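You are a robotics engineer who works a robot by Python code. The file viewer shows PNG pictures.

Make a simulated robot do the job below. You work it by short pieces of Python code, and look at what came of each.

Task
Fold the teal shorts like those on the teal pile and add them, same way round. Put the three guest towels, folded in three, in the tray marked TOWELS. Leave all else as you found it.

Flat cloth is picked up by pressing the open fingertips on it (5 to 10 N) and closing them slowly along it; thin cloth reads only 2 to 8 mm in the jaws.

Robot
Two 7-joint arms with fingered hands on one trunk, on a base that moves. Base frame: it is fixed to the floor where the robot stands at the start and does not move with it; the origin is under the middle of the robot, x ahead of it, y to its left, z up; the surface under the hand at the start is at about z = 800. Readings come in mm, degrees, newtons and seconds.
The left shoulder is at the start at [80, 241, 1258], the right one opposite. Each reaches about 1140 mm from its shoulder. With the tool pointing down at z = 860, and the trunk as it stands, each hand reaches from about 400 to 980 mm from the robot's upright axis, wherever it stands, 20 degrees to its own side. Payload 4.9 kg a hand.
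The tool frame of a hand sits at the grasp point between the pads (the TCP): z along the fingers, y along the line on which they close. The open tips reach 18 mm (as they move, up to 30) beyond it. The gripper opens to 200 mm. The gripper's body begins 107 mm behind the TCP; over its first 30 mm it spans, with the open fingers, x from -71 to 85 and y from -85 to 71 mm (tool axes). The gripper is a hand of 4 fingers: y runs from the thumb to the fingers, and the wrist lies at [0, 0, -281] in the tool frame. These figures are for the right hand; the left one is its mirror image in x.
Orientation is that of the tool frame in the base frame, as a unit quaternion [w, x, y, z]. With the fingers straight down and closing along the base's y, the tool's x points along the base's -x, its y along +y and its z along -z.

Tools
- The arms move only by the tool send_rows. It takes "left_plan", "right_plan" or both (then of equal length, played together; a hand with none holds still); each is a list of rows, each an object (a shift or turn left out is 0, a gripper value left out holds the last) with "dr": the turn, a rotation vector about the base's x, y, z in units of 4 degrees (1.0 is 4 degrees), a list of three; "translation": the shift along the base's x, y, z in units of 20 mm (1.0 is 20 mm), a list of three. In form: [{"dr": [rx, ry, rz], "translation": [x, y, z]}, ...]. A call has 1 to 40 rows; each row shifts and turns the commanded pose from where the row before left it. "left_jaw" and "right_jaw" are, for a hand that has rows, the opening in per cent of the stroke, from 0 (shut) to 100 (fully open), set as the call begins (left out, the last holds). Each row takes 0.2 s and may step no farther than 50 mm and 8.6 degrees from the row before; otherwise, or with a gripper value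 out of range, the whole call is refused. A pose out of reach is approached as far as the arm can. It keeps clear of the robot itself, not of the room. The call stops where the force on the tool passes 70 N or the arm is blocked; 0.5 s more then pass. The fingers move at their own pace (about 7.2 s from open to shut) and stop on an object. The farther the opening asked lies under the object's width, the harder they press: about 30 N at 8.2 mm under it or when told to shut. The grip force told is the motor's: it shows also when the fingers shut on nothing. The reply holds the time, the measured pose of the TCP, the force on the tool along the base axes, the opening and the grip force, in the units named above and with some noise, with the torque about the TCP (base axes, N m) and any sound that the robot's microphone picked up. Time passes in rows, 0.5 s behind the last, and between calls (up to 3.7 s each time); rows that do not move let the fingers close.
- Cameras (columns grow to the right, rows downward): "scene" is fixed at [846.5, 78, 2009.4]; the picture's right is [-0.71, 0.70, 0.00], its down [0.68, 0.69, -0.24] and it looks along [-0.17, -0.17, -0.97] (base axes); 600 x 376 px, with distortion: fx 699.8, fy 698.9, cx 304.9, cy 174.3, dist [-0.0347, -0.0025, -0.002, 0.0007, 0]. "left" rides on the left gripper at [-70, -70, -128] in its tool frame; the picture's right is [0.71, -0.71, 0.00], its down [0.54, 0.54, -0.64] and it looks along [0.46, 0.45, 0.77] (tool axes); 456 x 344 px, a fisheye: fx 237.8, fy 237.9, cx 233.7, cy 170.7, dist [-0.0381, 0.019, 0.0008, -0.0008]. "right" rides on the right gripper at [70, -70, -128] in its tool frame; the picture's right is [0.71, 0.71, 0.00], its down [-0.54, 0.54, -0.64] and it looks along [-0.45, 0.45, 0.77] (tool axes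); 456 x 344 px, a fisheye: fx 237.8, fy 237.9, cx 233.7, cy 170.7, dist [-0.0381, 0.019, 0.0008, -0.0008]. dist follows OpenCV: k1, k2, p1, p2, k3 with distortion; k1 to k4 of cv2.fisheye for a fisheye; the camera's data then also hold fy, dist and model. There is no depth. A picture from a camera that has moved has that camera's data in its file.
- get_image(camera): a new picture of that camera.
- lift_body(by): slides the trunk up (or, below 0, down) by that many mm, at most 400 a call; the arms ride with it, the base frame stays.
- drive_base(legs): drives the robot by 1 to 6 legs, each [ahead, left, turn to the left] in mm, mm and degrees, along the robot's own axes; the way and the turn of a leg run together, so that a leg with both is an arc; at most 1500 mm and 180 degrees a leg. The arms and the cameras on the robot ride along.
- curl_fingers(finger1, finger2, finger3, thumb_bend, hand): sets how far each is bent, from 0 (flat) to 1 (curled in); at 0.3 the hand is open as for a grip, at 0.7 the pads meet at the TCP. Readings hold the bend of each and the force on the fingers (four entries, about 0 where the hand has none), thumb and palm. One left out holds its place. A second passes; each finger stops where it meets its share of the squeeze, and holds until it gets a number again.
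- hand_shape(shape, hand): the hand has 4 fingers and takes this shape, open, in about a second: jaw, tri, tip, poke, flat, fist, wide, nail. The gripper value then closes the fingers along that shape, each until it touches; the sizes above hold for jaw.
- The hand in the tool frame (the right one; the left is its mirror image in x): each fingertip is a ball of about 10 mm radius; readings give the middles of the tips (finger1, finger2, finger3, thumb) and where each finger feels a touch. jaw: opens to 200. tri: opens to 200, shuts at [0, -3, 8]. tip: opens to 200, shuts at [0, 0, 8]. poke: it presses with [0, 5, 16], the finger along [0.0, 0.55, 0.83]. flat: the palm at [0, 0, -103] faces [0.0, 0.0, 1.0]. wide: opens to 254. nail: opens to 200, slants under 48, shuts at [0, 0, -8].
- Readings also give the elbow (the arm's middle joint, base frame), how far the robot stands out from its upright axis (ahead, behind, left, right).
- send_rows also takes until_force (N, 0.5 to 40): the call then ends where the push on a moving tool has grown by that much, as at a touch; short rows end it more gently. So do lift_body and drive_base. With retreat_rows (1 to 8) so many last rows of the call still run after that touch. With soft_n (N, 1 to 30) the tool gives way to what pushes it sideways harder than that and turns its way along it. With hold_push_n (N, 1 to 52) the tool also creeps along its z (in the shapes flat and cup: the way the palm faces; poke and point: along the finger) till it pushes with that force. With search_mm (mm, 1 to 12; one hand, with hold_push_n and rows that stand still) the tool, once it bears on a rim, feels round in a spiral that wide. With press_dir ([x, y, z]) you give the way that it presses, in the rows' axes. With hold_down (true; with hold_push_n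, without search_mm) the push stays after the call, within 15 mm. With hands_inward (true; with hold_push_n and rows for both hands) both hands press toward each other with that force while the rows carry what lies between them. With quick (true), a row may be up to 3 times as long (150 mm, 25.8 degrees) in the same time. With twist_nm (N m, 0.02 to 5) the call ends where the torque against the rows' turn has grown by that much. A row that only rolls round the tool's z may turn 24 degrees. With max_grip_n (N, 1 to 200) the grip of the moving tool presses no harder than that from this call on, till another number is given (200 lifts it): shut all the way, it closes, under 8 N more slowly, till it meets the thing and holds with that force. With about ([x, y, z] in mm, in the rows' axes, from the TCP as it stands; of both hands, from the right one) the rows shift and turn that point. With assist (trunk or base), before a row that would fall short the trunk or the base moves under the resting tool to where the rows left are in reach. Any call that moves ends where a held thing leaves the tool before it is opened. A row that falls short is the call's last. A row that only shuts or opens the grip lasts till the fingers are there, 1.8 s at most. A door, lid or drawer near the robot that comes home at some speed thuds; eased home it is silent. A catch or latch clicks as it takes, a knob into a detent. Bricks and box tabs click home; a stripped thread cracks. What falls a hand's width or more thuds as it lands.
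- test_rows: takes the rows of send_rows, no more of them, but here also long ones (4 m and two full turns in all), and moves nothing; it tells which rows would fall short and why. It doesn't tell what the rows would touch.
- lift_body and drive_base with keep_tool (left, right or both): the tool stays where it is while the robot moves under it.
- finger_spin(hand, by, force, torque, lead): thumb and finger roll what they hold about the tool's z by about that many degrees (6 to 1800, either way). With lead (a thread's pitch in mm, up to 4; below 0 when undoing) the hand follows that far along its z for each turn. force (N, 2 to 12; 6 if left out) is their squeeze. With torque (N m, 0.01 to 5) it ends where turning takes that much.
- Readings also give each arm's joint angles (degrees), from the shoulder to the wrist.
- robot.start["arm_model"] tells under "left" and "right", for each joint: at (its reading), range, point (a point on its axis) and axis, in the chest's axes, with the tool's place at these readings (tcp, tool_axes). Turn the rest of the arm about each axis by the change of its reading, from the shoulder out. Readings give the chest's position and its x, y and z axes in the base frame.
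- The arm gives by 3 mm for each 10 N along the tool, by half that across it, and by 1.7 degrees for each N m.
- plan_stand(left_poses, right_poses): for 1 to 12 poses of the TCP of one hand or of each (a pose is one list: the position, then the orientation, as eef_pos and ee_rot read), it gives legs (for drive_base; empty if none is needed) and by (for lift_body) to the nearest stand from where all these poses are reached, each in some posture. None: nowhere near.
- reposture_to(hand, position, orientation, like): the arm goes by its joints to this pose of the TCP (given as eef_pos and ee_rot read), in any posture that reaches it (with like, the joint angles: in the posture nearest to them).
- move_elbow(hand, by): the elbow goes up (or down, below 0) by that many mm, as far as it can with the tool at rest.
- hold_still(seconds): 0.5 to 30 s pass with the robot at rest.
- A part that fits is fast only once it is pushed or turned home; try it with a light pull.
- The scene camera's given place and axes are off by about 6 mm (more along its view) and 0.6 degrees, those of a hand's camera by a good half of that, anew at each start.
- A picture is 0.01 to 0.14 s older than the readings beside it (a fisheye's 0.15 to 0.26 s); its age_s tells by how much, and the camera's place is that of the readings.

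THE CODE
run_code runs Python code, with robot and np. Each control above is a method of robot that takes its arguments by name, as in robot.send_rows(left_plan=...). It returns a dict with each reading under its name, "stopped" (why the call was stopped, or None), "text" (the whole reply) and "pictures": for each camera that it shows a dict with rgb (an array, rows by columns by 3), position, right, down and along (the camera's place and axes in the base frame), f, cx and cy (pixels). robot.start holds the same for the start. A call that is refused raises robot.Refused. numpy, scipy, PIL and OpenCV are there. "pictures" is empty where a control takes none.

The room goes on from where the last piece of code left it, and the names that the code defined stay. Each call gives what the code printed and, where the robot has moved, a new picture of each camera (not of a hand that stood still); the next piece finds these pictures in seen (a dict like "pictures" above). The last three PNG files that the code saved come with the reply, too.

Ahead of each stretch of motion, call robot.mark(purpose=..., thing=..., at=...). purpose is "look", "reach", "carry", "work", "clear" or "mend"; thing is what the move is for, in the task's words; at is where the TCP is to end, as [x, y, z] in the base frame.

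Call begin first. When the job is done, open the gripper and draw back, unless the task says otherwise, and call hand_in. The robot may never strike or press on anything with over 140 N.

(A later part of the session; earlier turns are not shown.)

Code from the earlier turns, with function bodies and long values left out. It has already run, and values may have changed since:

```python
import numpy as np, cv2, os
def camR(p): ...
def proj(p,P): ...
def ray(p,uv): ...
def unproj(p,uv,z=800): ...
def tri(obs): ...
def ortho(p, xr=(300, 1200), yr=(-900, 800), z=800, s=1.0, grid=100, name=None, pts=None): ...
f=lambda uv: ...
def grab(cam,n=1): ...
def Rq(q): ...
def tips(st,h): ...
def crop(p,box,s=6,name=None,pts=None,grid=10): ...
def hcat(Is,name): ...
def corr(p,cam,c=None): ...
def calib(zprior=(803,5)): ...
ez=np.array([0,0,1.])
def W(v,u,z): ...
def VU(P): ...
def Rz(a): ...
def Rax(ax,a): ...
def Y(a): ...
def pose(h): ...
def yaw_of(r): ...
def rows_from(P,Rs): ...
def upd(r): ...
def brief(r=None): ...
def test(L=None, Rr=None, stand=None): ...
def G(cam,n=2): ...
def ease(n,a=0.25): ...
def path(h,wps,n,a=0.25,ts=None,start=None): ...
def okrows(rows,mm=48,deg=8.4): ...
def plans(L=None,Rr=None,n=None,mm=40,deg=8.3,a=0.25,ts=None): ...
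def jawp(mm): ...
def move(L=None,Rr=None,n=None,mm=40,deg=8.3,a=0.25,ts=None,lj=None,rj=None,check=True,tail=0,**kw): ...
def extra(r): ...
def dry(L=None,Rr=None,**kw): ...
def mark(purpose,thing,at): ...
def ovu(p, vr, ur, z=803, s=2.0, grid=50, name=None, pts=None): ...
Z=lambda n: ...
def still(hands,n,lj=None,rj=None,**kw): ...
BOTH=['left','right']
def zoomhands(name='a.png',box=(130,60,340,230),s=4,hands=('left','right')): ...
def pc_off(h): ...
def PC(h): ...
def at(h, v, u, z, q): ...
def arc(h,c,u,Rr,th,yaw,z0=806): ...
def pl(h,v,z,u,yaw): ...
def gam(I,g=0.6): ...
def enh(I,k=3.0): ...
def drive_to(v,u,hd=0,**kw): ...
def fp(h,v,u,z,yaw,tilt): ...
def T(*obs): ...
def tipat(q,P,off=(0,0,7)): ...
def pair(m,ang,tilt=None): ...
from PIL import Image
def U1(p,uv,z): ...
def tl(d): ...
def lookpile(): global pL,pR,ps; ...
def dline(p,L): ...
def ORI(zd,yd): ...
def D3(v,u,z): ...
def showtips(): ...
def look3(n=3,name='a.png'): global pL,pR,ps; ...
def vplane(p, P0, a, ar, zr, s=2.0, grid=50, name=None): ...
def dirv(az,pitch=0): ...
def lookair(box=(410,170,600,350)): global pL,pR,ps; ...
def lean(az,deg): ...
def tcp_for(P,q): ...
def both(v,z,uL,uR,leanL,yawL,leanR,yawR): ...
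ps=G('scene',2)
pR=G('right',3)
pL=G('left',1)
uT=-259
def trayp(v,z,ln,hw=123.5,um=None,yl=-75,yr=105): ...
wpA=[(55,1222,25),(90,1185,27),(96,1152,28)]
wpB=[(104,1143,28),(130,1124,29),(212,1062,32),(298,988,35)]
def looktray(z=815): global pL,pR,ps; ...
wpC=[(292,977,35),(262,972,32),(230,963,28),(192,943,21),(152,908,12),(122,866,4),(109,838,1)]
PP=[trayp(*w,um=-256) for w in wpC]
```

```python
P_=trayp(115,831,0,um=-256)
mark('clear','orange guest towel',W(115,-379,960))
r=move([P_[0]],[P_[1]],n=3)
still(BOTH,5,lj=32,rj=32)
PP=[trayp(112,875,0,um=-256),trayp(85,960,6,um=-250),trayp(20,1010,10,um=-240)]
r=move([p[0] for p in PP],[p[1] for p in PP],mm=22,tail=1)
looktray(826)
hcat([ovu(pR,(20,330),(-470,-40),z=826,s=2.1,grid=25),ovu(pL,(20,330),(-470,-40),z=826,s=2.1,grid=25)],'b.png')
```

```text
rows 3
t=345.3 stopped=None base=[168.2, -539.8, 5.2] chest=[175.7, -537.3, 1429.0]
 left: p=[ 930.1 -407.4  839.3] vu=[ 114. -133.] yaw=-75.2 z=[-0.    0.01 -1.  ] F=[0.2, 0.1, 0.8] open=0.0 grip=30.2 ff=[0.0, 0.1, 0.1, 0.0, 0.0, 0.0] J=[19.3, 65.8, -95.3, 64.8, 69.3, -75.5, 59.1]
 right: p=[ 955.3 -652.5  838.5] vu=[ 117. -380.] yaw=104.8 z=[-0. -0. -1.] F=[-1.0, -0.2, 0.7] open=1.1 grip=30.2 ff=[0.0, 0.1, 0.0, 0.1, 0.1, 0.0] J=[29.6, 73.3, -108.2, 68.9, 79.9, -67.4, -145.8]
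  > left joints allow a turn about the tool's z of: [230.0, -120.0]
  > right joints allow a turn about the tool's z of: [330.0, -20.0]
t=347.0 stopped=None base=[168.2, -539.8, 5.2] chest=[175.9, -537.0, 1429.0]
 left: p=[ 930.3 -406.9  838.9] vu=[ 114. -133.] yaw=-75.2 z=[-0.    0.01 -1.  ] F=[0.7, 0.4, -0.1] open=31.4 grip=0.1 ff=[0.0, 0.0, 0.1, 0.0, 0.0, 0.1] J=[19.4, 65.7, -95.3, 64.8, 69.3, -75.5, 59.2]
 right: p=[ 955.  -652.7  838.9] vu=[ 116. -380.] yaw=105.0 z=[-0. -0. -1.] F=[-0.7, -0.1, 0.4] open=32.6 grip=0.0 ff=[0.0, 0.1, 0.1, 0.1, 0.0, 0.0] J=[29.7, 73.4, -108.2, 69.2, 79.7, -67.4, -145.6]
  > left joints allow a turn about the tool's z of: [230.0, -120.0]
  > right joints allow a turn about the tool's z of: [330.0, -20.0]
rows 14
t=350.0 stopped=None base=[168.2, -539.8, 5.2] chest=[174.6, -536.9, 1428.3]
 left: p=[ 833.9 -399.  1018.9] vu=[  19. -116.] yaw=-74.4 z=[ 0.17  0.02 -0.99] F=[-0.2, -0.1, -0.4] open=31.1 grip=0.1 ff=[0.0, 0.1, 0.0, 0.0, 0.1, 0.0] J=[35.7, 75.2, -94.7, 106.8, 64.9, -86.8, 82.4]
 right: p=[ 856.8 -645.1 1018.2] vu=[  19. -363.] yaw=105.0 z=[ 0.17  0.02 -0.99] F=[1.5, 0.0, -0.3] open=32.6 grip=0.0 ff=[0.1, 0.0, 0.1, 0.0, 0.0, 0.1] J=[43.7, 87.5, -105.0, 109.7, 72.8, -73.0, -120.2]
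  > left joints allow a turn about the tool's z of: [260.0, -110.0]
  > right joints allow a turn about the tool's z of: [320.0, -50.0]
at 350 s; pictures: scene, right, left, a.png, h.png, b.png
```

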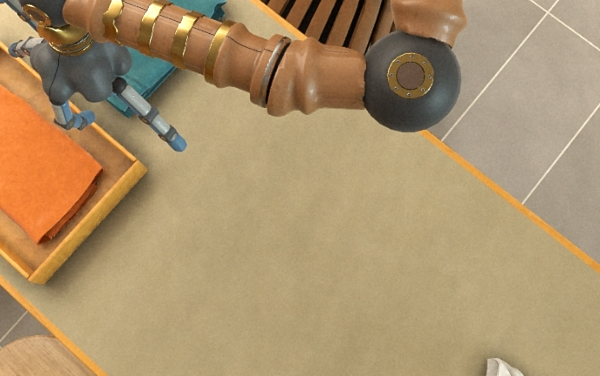

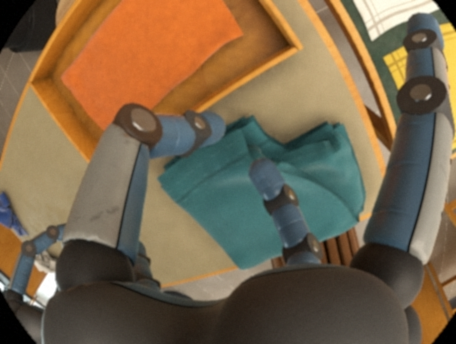

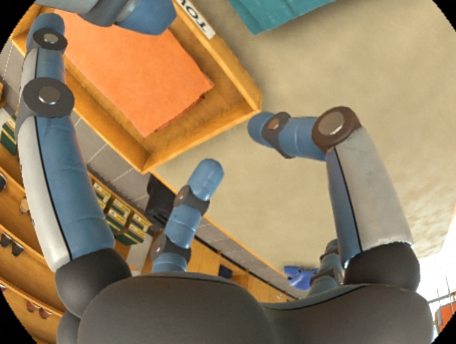

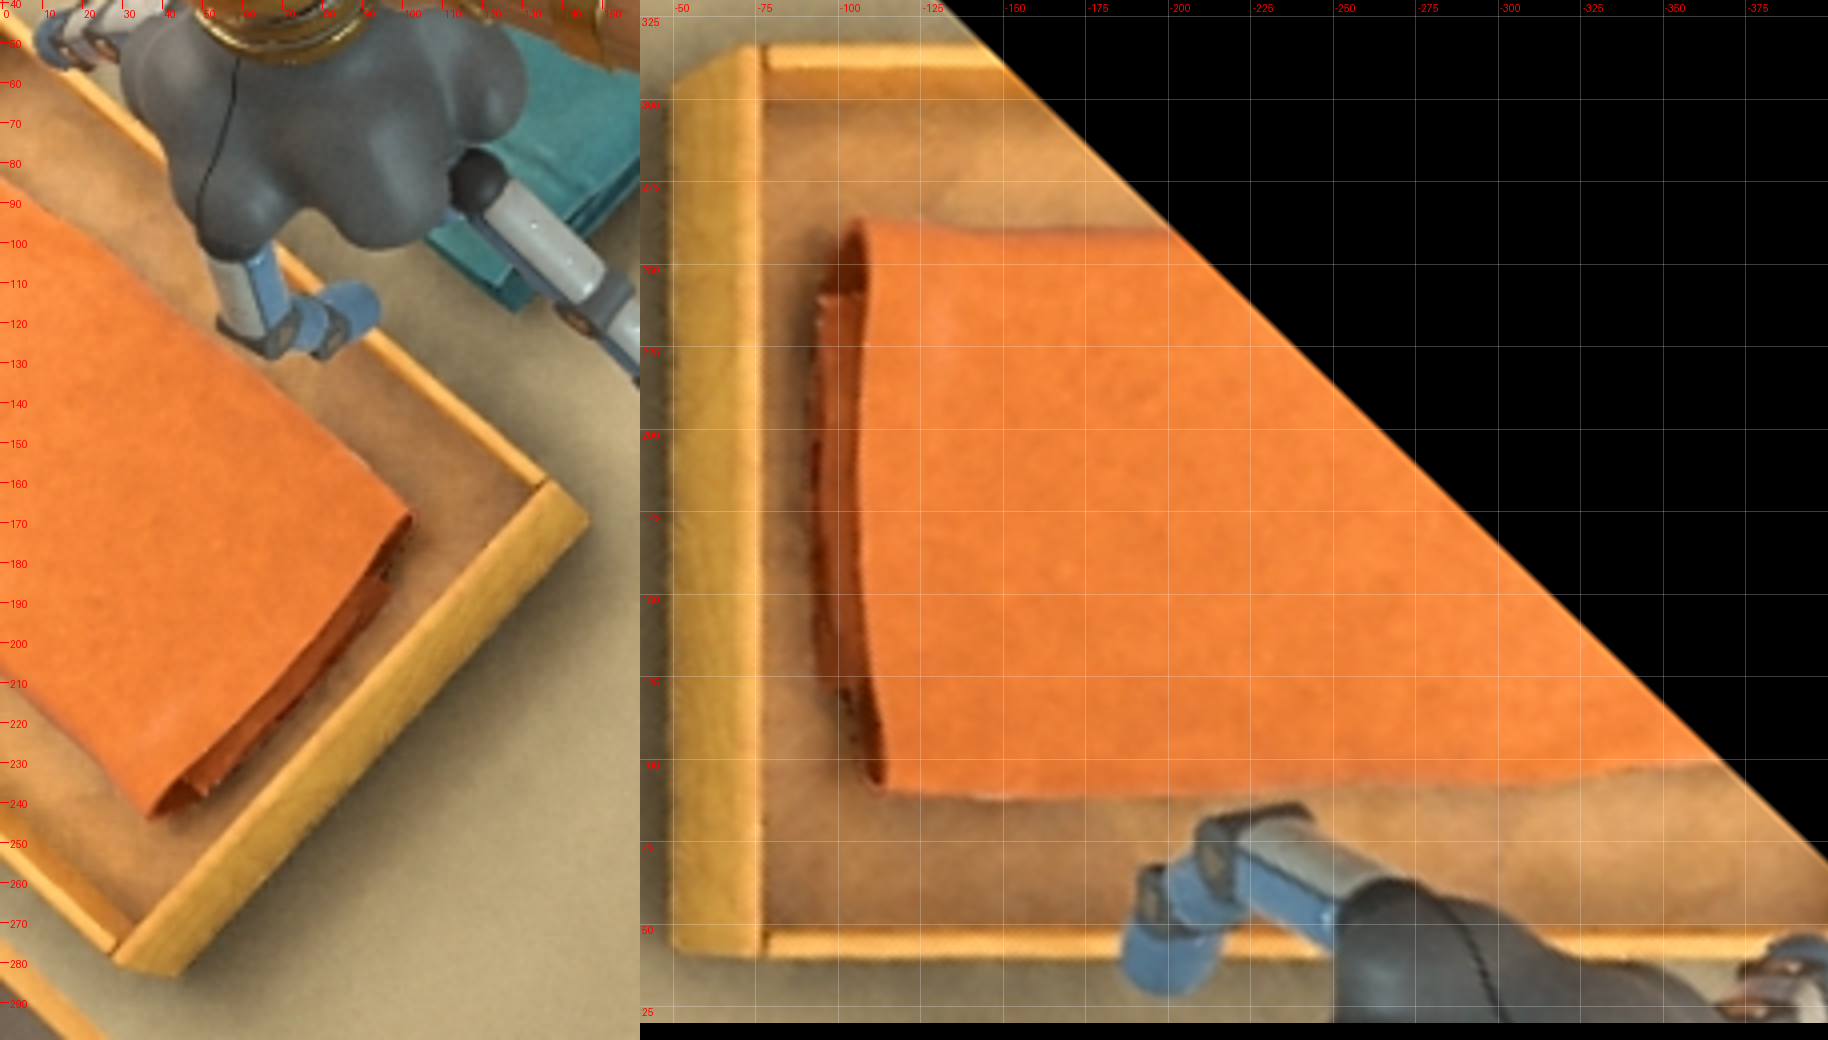

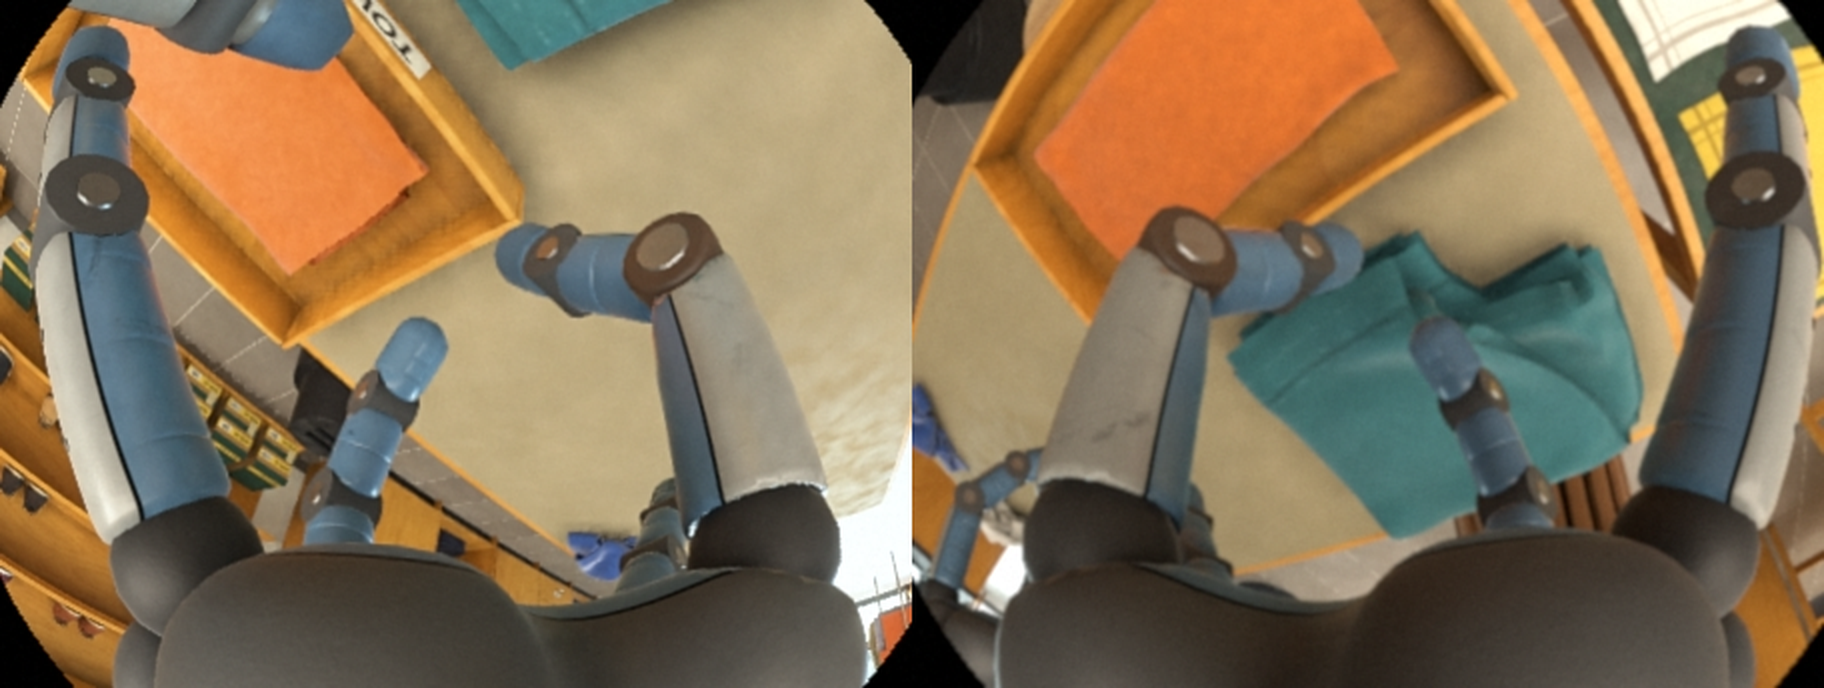

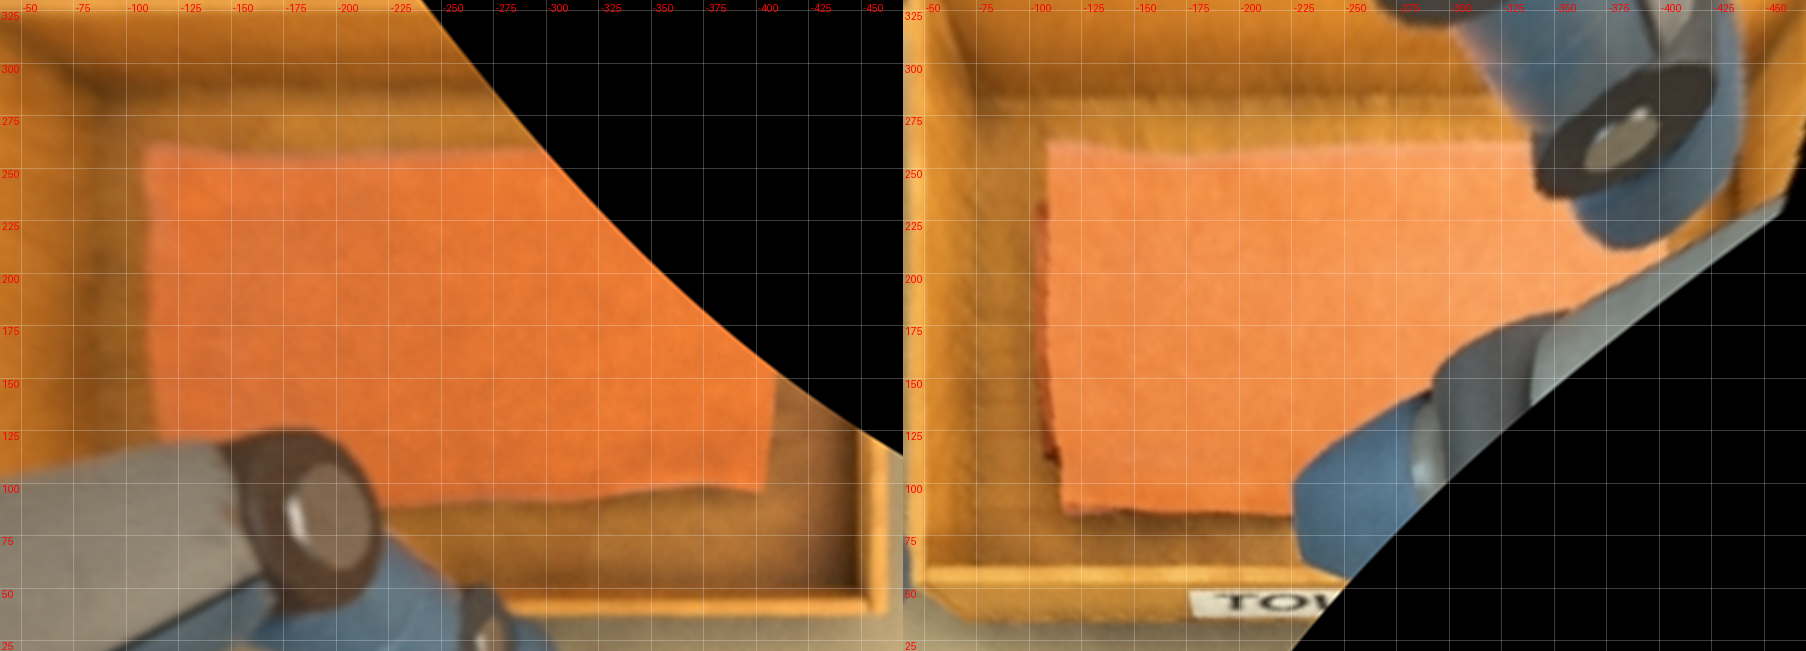

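```python
pR=G('right',5); pRs=pR
crop(pR,(150,100,375,280),7,'a.png',grid=10)
ovu(pR,(-320,30),(-500,-120),z=838,s=3,grid=25,name='b.png')
print(VU(pR['position']),pR['position'][2])
```

```text
[  77.57479969 -417.44040489] 1157.6332453428897
at 350 s; pictures: a.png, b.png
```

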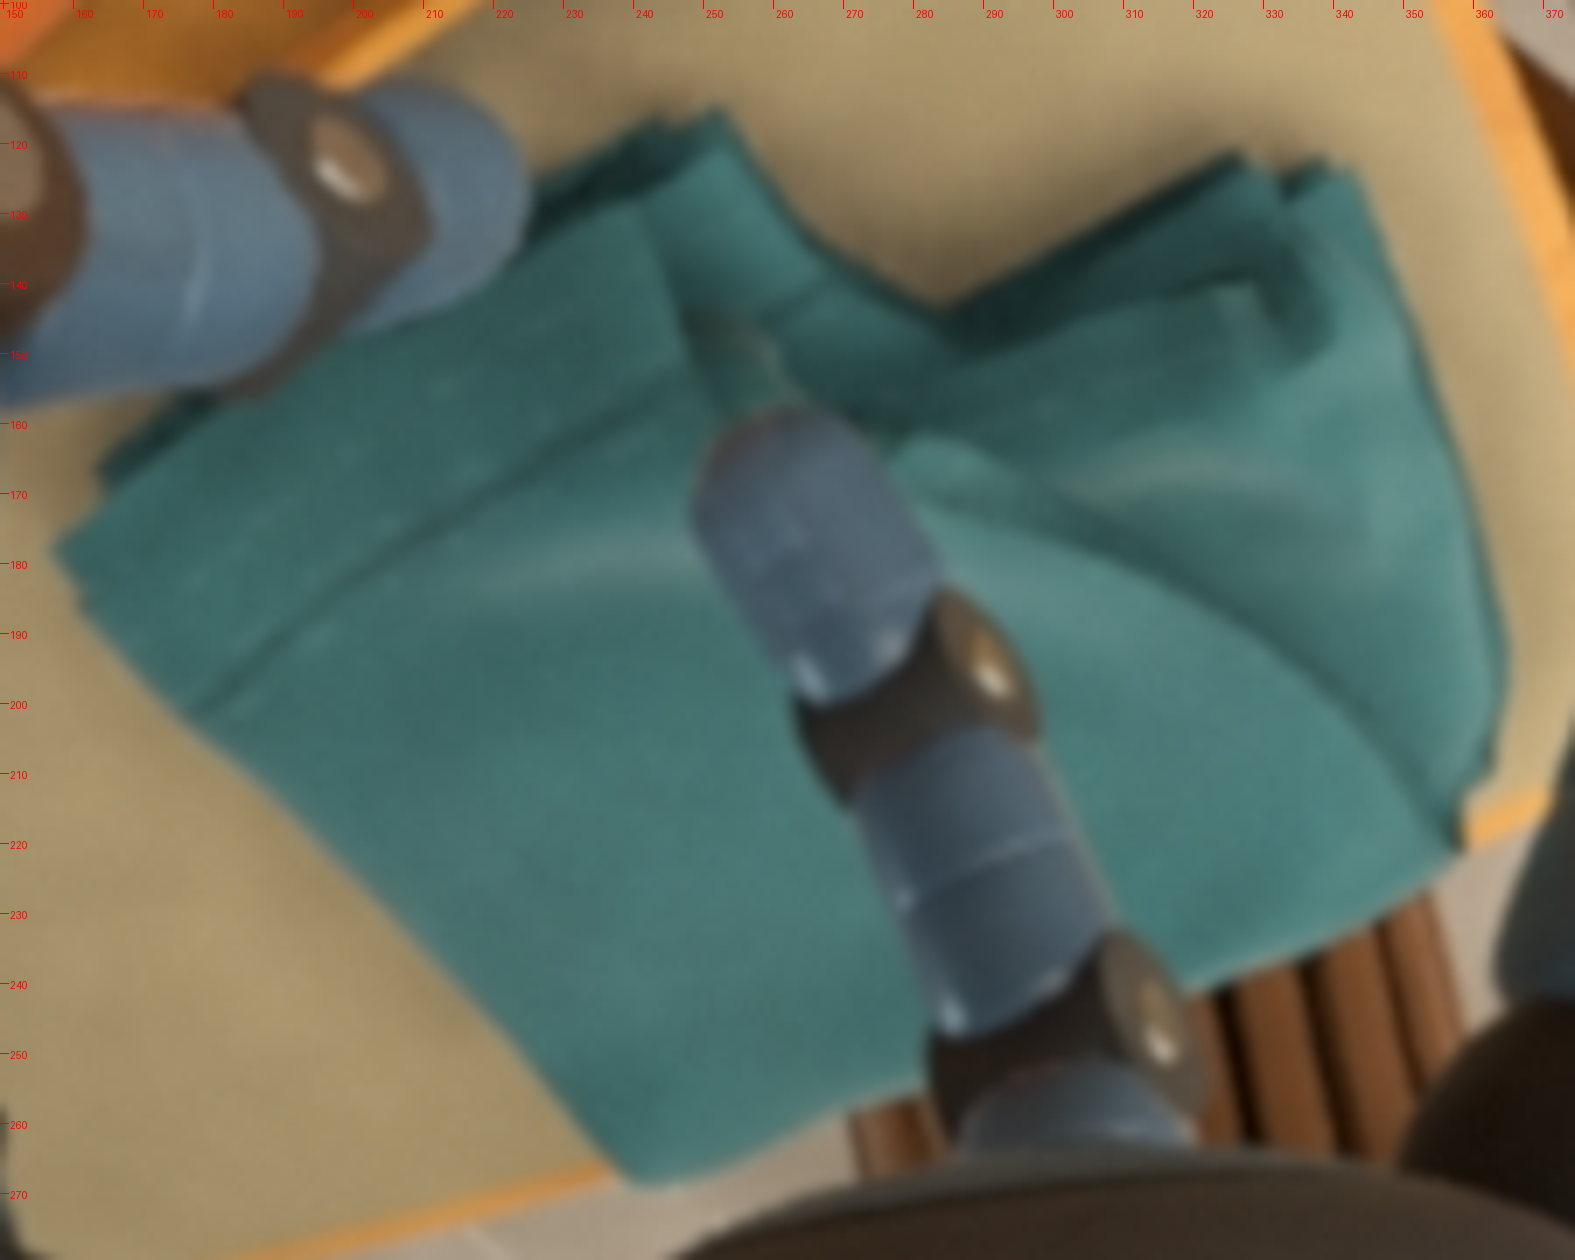

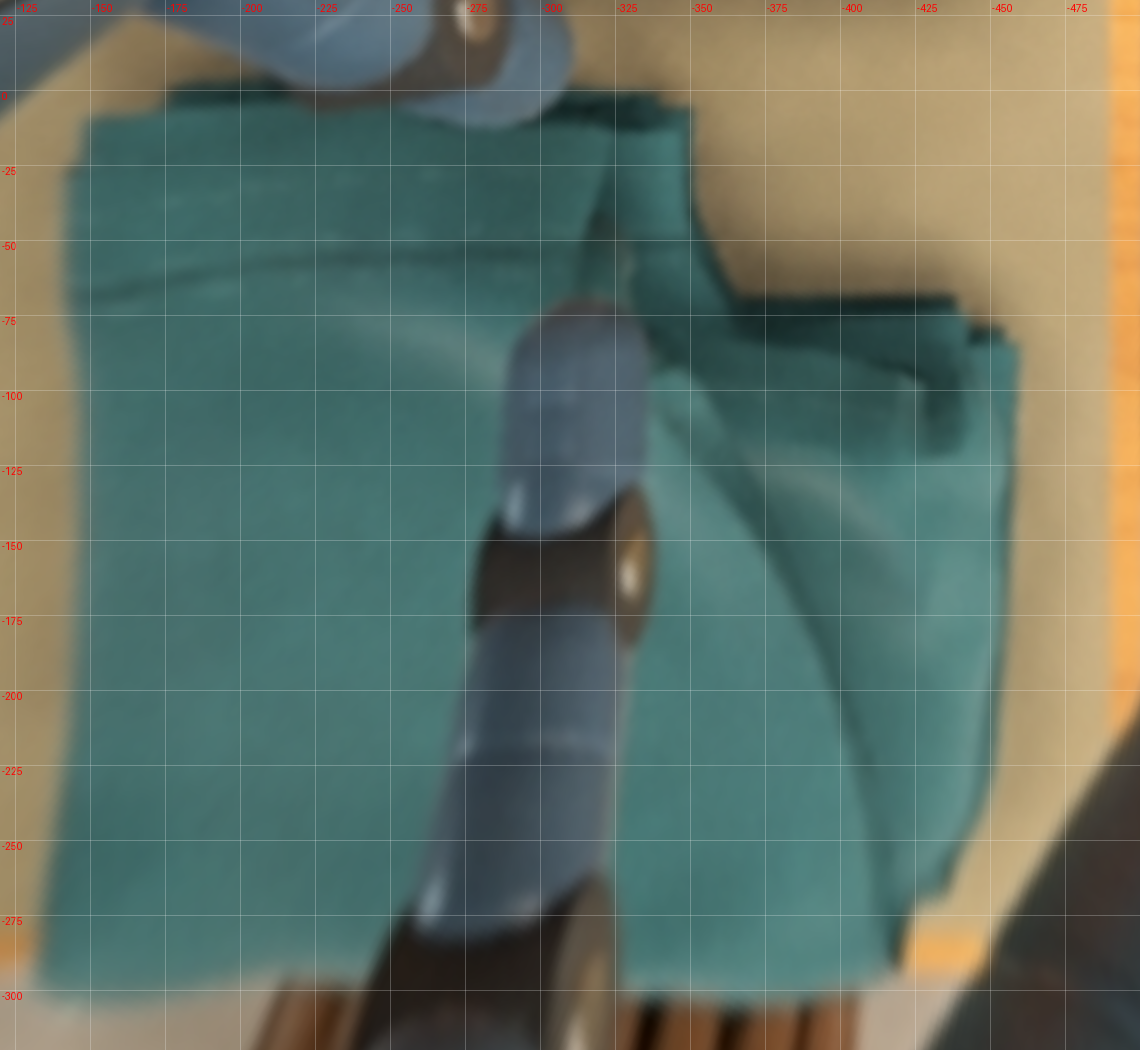

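```python
mark('reach','white guest towel',W(-100,610,830))
Lp=[(W(-130,-70,1075),lean(0,10)*Y(-85))]
Rp=[(W(-110,-405,1040),lean(75,28)*Y(92))]
r=move(Lp,Rp,mm=30,lj=48,rj=48,tail=1)
pR=G('right',4); pL=G('left',3); ps=G('scene',3); pRs2=pR; pLs2=pL; pss2=ps
Image.fromarray(np.hstack([pL['rgb'],pR['rgb']]).astype(np.uint8)).resize((1824,688),Image.LANCZOS).save('h.png')
ovu(pR,(-320,30),(-500,-120),z=838,s=3,grid=25,name='b.png')
print(VU(pR['position']),pR['position'][2])
```

```text
rows 8
t=352.0 stopped=None base=[168.2, -539.8, 5.2] chest=[173.6, -537.4, 1428.6]
 left: p=[ 682.3 -366.8 1074.4] vu=[-130.  -70.] yaw=-85.2 z=[ 0.17  0.01 -0.98] F=[1.1, -1.3, -0.2] open=46.6 grip=0.1 ff=[0.0, 0.1, 0.0, 0.1, 0.0, 0.1] J=[47.6, 78.8, -96.1, 133.6, 67.5, -92.3, 85.6]
 right: p=[ 732.  -697.7 1040.2] vu=[-110. -404.] yaw=90.5 z=[ 0.09  0.46 -0.88] F=[0.0, -1.3, -0.7] open=48.1 grip=0.0 ff=[0.0, 0.1, 0.0, 0.0, 0.0, 0.0] J=[73.8, 78.8, -103.8, 126.9, 82.9, -59.8, -125.0]
  > left joints allow a turn about the tool's z of: [270.0, -100.0]
  > right joints allow a turn about the tool's z of: [310.0, -40.0]
[ -57.19244453 -527.02539601] 1129.4623295070946
at 352 s; pictures: scene, right, left, h.png, b.png
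```

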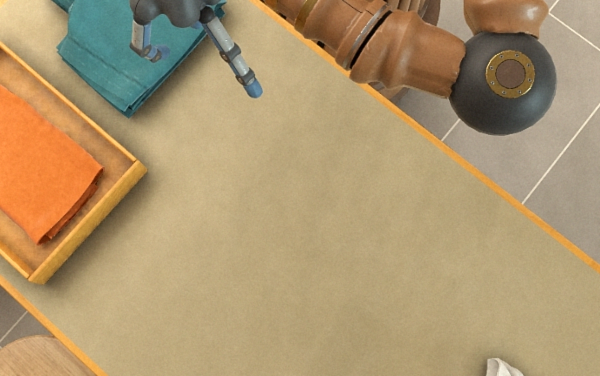

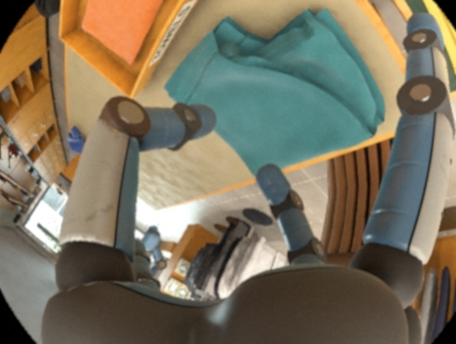

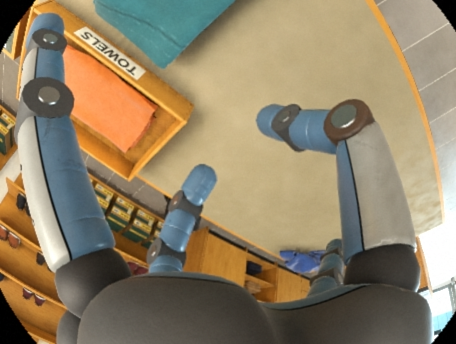

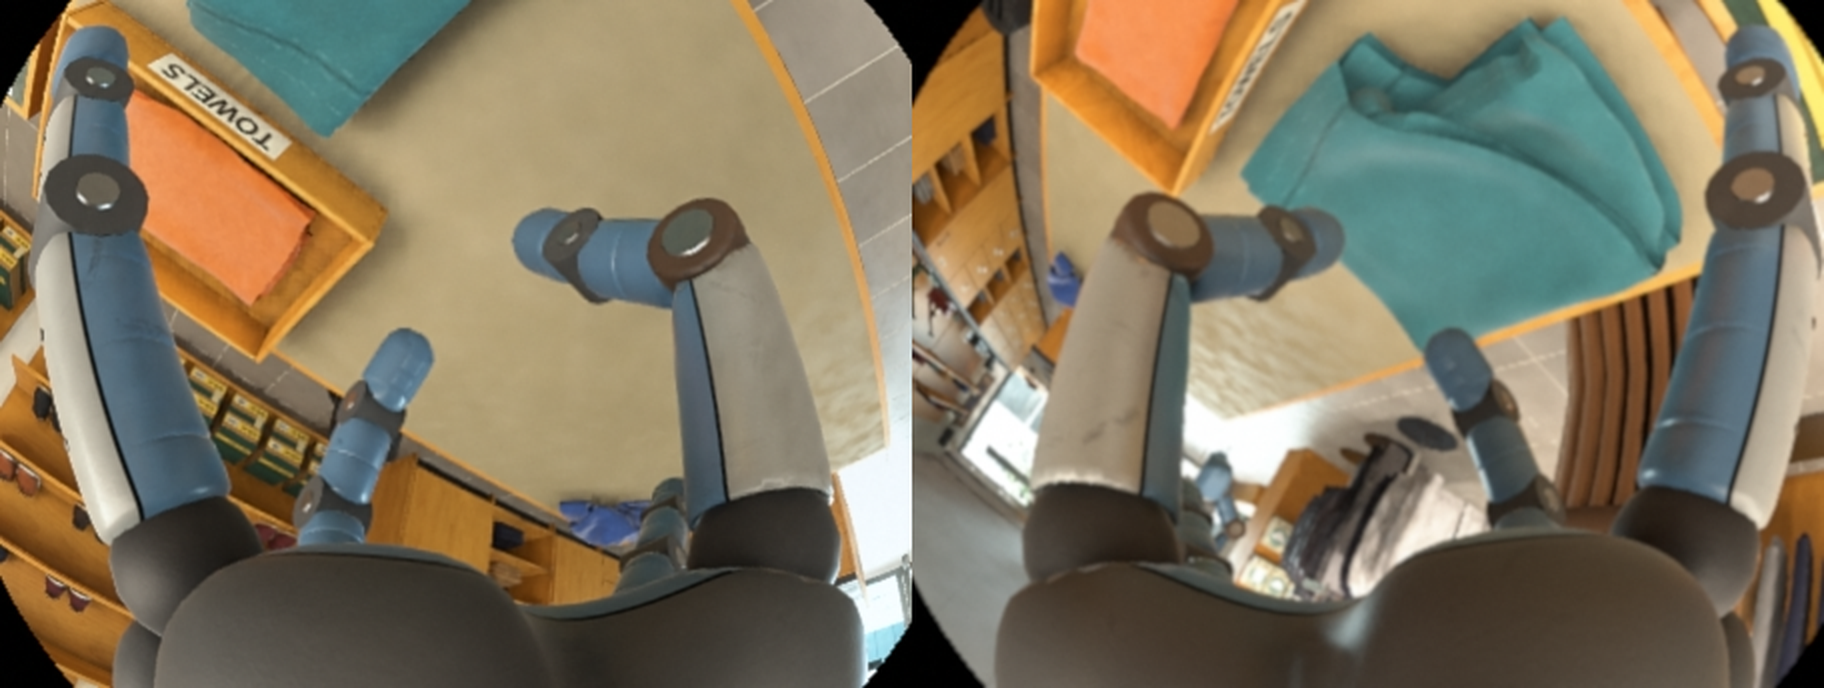

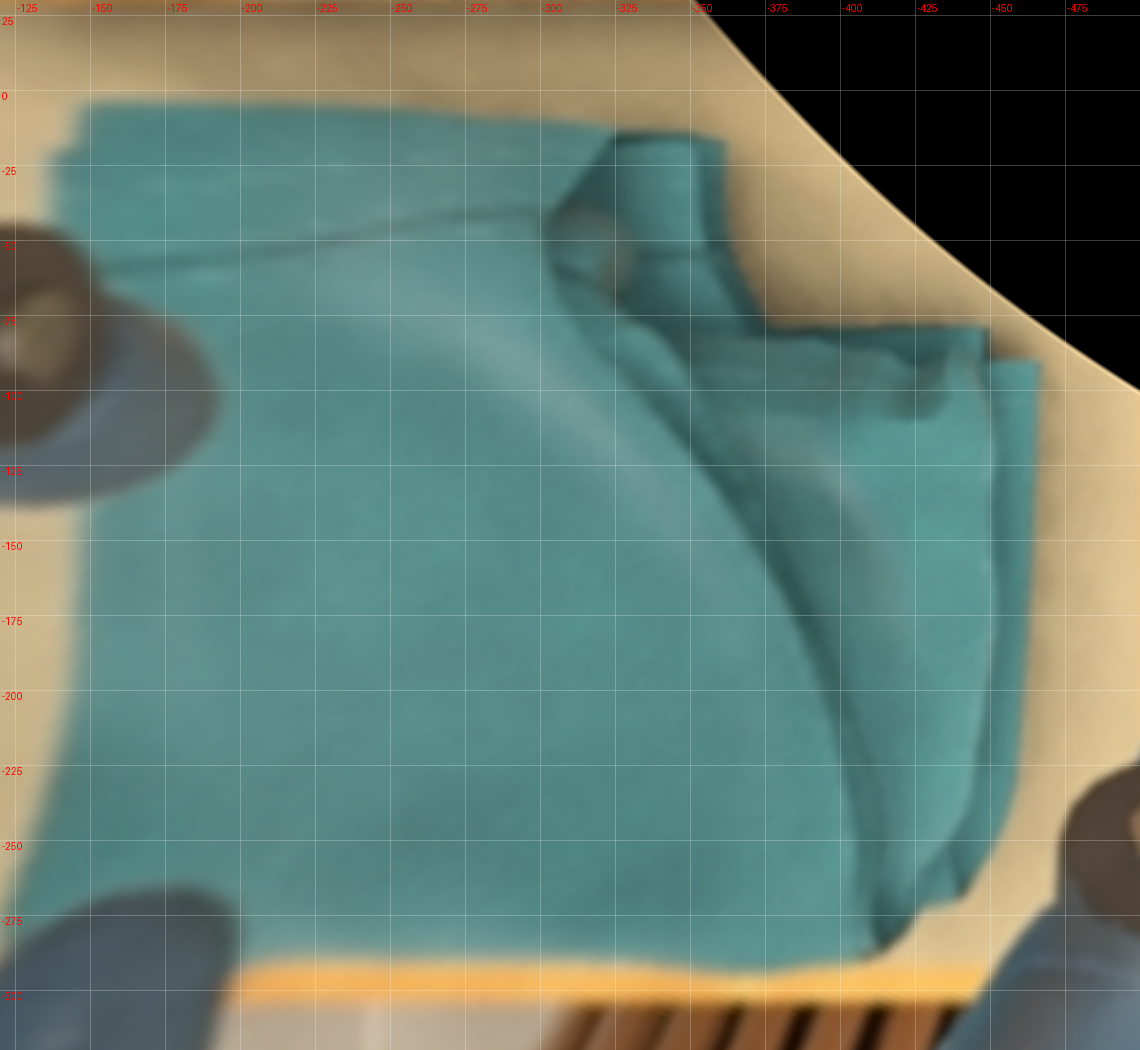

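```python
crop(pR,(195,0,345,110),11,'a.png',grid=10)
print('top layer waist corner'); T((pRs,(241,128)),(pR,(214.5,30)))
print('seam end'); T((pRs,(248,151)),(pR,(217.5,50)))
print('hem corner'); T((pRs,(328,140)),(pR,(306,17)))
print('lower layer tip'); T((pRs,(262,154)),(pR,(237,48)))
print('side edge lower'); T((pRs,(283,162)),(pR,(252,58)))
# side edge profile of the top layer: match curves
eR=np.array([(218,50),(222,57),(232,62),(250,67),(270,72),(290,79),(310,88),(330,100),(350,115),(370,130)],float)
for s_ in [(283,171),(300,175),(315,182),(330,191),(345,205),(357,220)]:
    zs=np.arange(820,900); e=[dline(np.asarray(proj(pR,U1(pRs,s_,z))).reshape(-1),eR) for z in zs]
    z=zs[np.argmin(e)]; print(s_,VU(U1(pRs,s_,z)).round(),z,round(min(e),1))
```

```text
top layer waist corner
[ -16. -324.] 832.8 [0.2, 0.2]
seam end
[ -41. -321.] 861.2 [0.3, 0.3]
hem corner
[ -90. -433.] 840.9 [7.7, 7.7]
lower layer tip
[ -60. -333.] 846.2 [2.8, 2.8]
side edge lower
[ -81. -355.] 865.4 [0.9, 0.9]
(283, 171) [ -76. -355.] 895 0.0
(300, 175) [ -91. -372.] 899 1.9
(315, 182) [-112. -385.] 899 0.5
(330, 191) [-147. -397.] 888 0.0
(345, 205) [-201. -408.] 872 0.0
(357, 220) [-266. -417.] 857 2.6
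at 352 s; pictures: a.png
```

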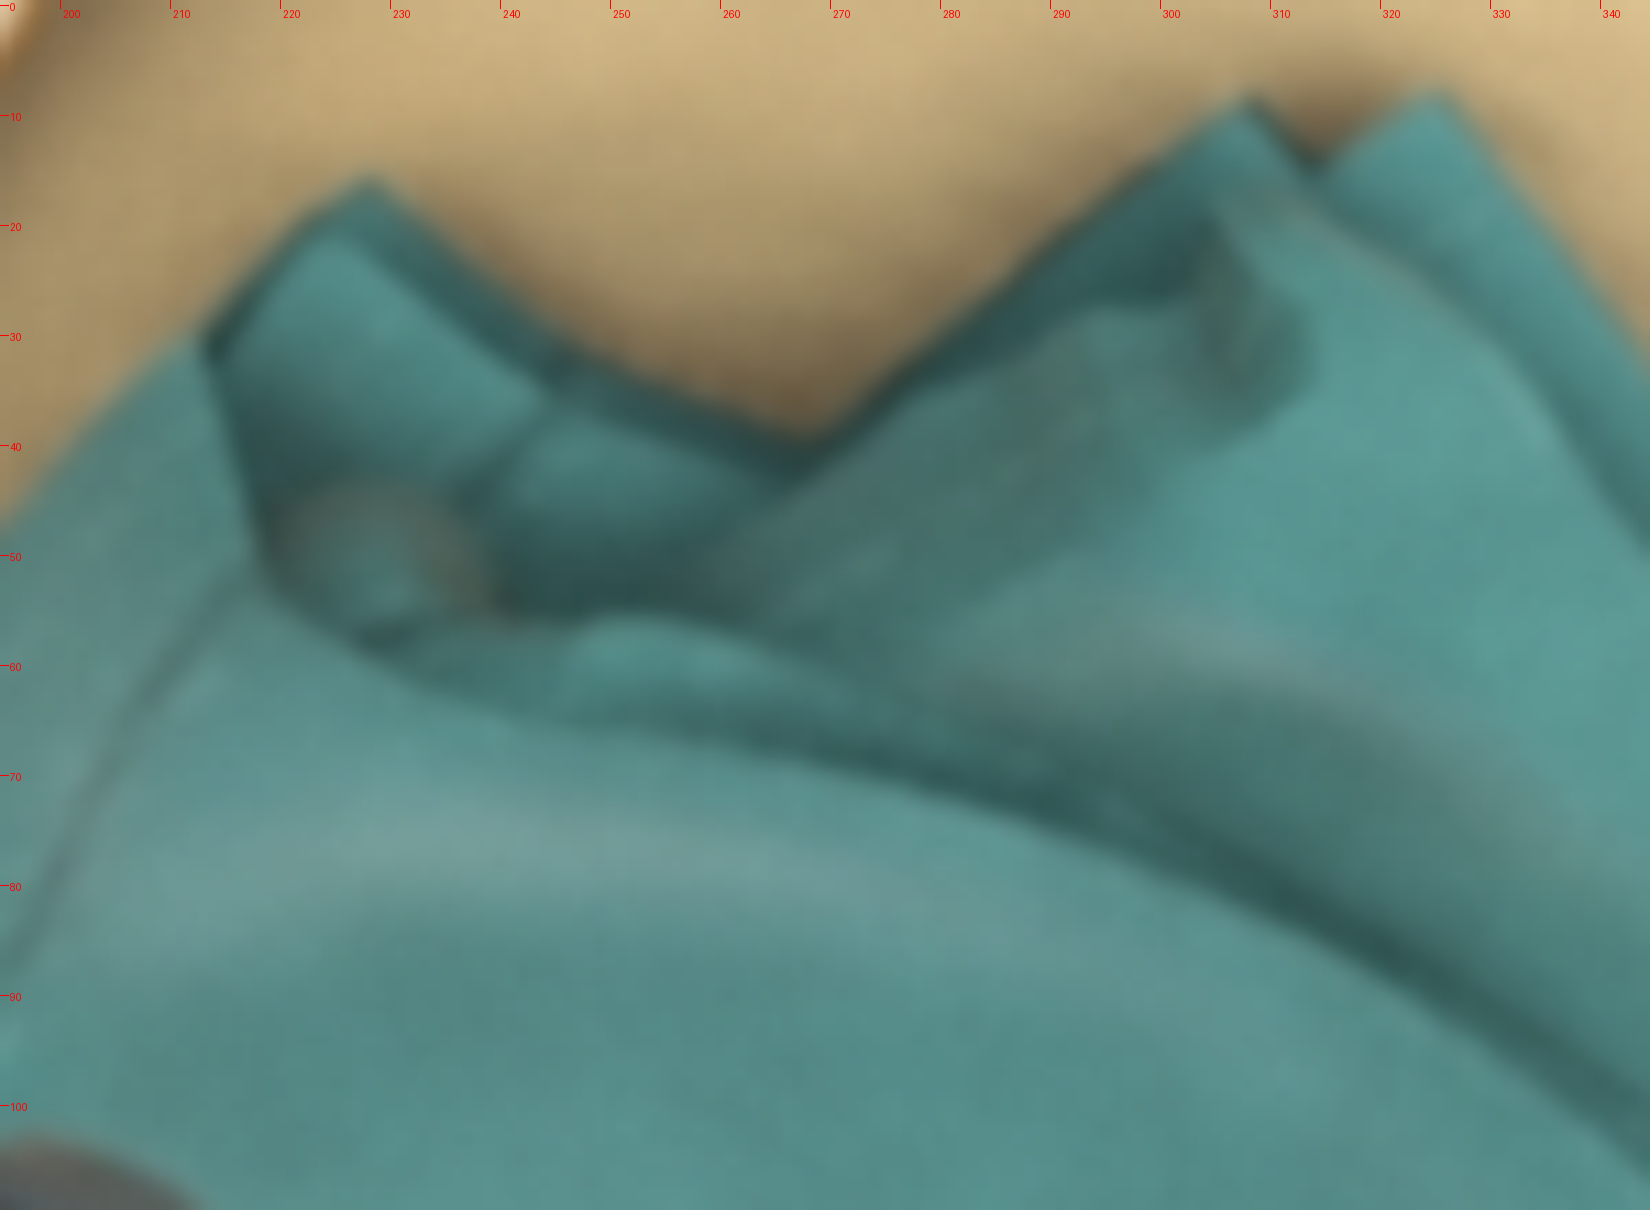

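```python
eR=np.array([(214,31),(218,50),(222,57),(232,62),(245,66),(270,69.5),(290,75),(310,83),(330,94),(345,105)],float)
eL=np.array([(219,48),(228,43),(238,50),(241,56),(252,55.5),(265,58),(280,65)],float)
for s_ in [(63,43),(68,35),(67.5,25),(68,17),(70,9),(74,1)]:
    zs=np.arange(825,910); e=[dline(np.asarray(proj(pR,U1(ps,s_,z))).reshape(-1),eR) for z in zs]
    z=zs[np.argmin(e)]; print(s_,VU(U1(ps,s_,z)).round(),z,round(min(e),1),np.asarray(proj(pR,U1(ps,s_,z))).round(),np.asarray(proj(pRs,U1(ps,s_,z))).round())
crop(ps,(40,0,110,60),14,'a.png',grid=10)
```

```text
(63, 43) [ -30. -321.] 848 0.0 [216.  41.] [244. 141.]
(68, 35) [ -46. -318.] 860 0.4 [219.  53.] [248. 154.]
(67.5, 25) [ -58. -326.] 871 0.3 [225.  59.] [257. 162.]
(68, 17) [ -69. -334.] 875 0.2 [234.  63.] [266. 166.]
(70, 9) [ -83. -343.] 874 0.3 [245.  66.] [277. 170.]
(74, 1) [-100. -353.] 867 0.1 [261.  68.] [288. 173.]
at 352 s; pictures: a.png
```

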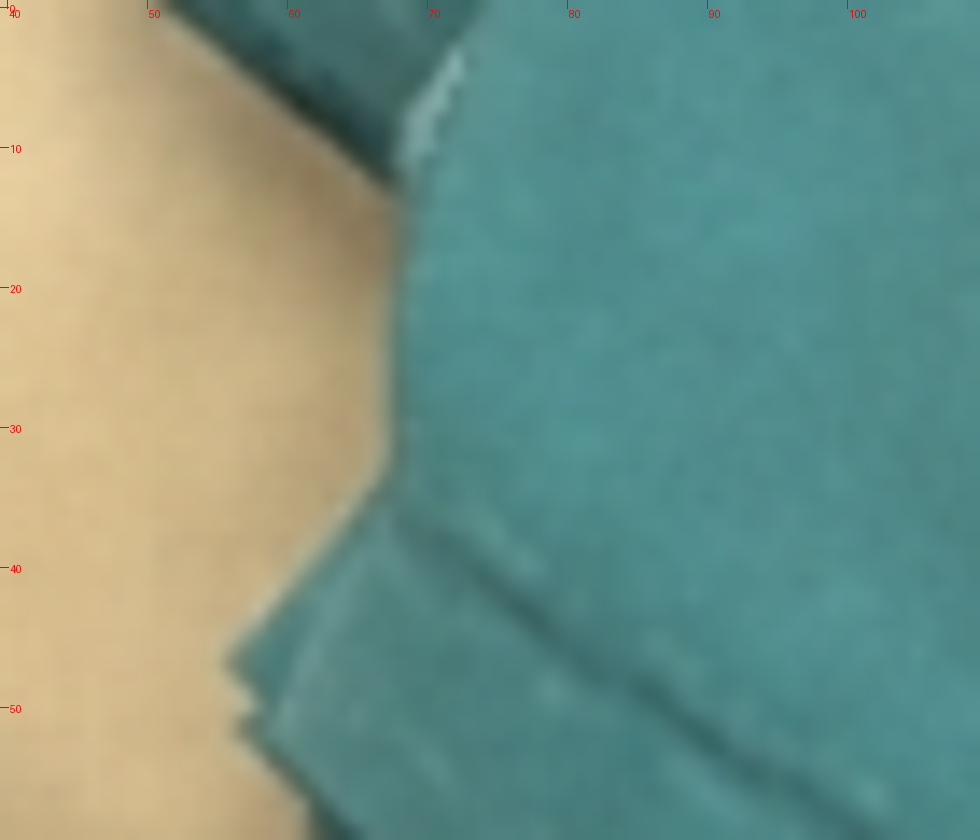

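```python
qf=lean(15,3)*lean(105,40)*Y(20)
Pc=W(-86,-328,863)
dd_=dirv(105)
Rp=[tcp_for(Pc-50*dd_+80*ez,lean(105,36)*Y(35)),tcp_for(Pc-48*dd_+12*ez,qf)]
mark('mend','teal shorts',Pc)
r=move(None,Rp,mm=20,deg=7,rj=50,tail=1)
showtips()
pR=G('right',3); ps=G('scene',2)
crop(pR,(110,20,380,250),5,'a.png',grid=10)
print(VU(pR['position']),pR['position'][2])
```

```text
rows 18
t=355.8 stopped=None base=[168.2, -539.8, 5.2] chest=[173.7, -537.3, 1428.2]
 left: p=[ 682.1 -366.9 1074.6] vu=[-130.  -71.] yaw=-85.2 z=[ 0.17  0.01 -0.98] F=[1.5, -0.7, -1.9] open=46.6 grip=0.1 ff=[0.0, 0.1, 0.0, 0.0, 0.0, 0.0] J=[47.5, 78.8, -96.0, 133.6, 67.6, -92.4, 85.6]
 right: p=[ 766.7 -669.4  881. ] vu=[ -73. -379.] yaw=23.1 z=[-0.19  0.62 -0.76] F=[-2.8, 0.0, 0.0] open=50.0 grip=0.1 ff=[0.1, 0.0, 0.1, 0.0, 0.0, 0.0] J=[64.3, 63.7, -108.5, 95.0, 101.9, -61.7, -83.3]
  > right joints allow a turn about the tool's z of: [290.0, -90.0]
left [([-133.0, -216.0], 1088), ([-95.0, -71.0], 1073), ([-131.0, 76.0], 1087), ([-162.0, -71.0], 1061)]
right [([-212.0, -426.0], 883), ([-82.0, -349.0], 897), ([68.0, -350.0], 899), ([-65.0, -400.0], 852)]
[-103.77685607 -528.84590208] 929.5006075367653
at 356 s; pictures: scene, right, a.png
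```

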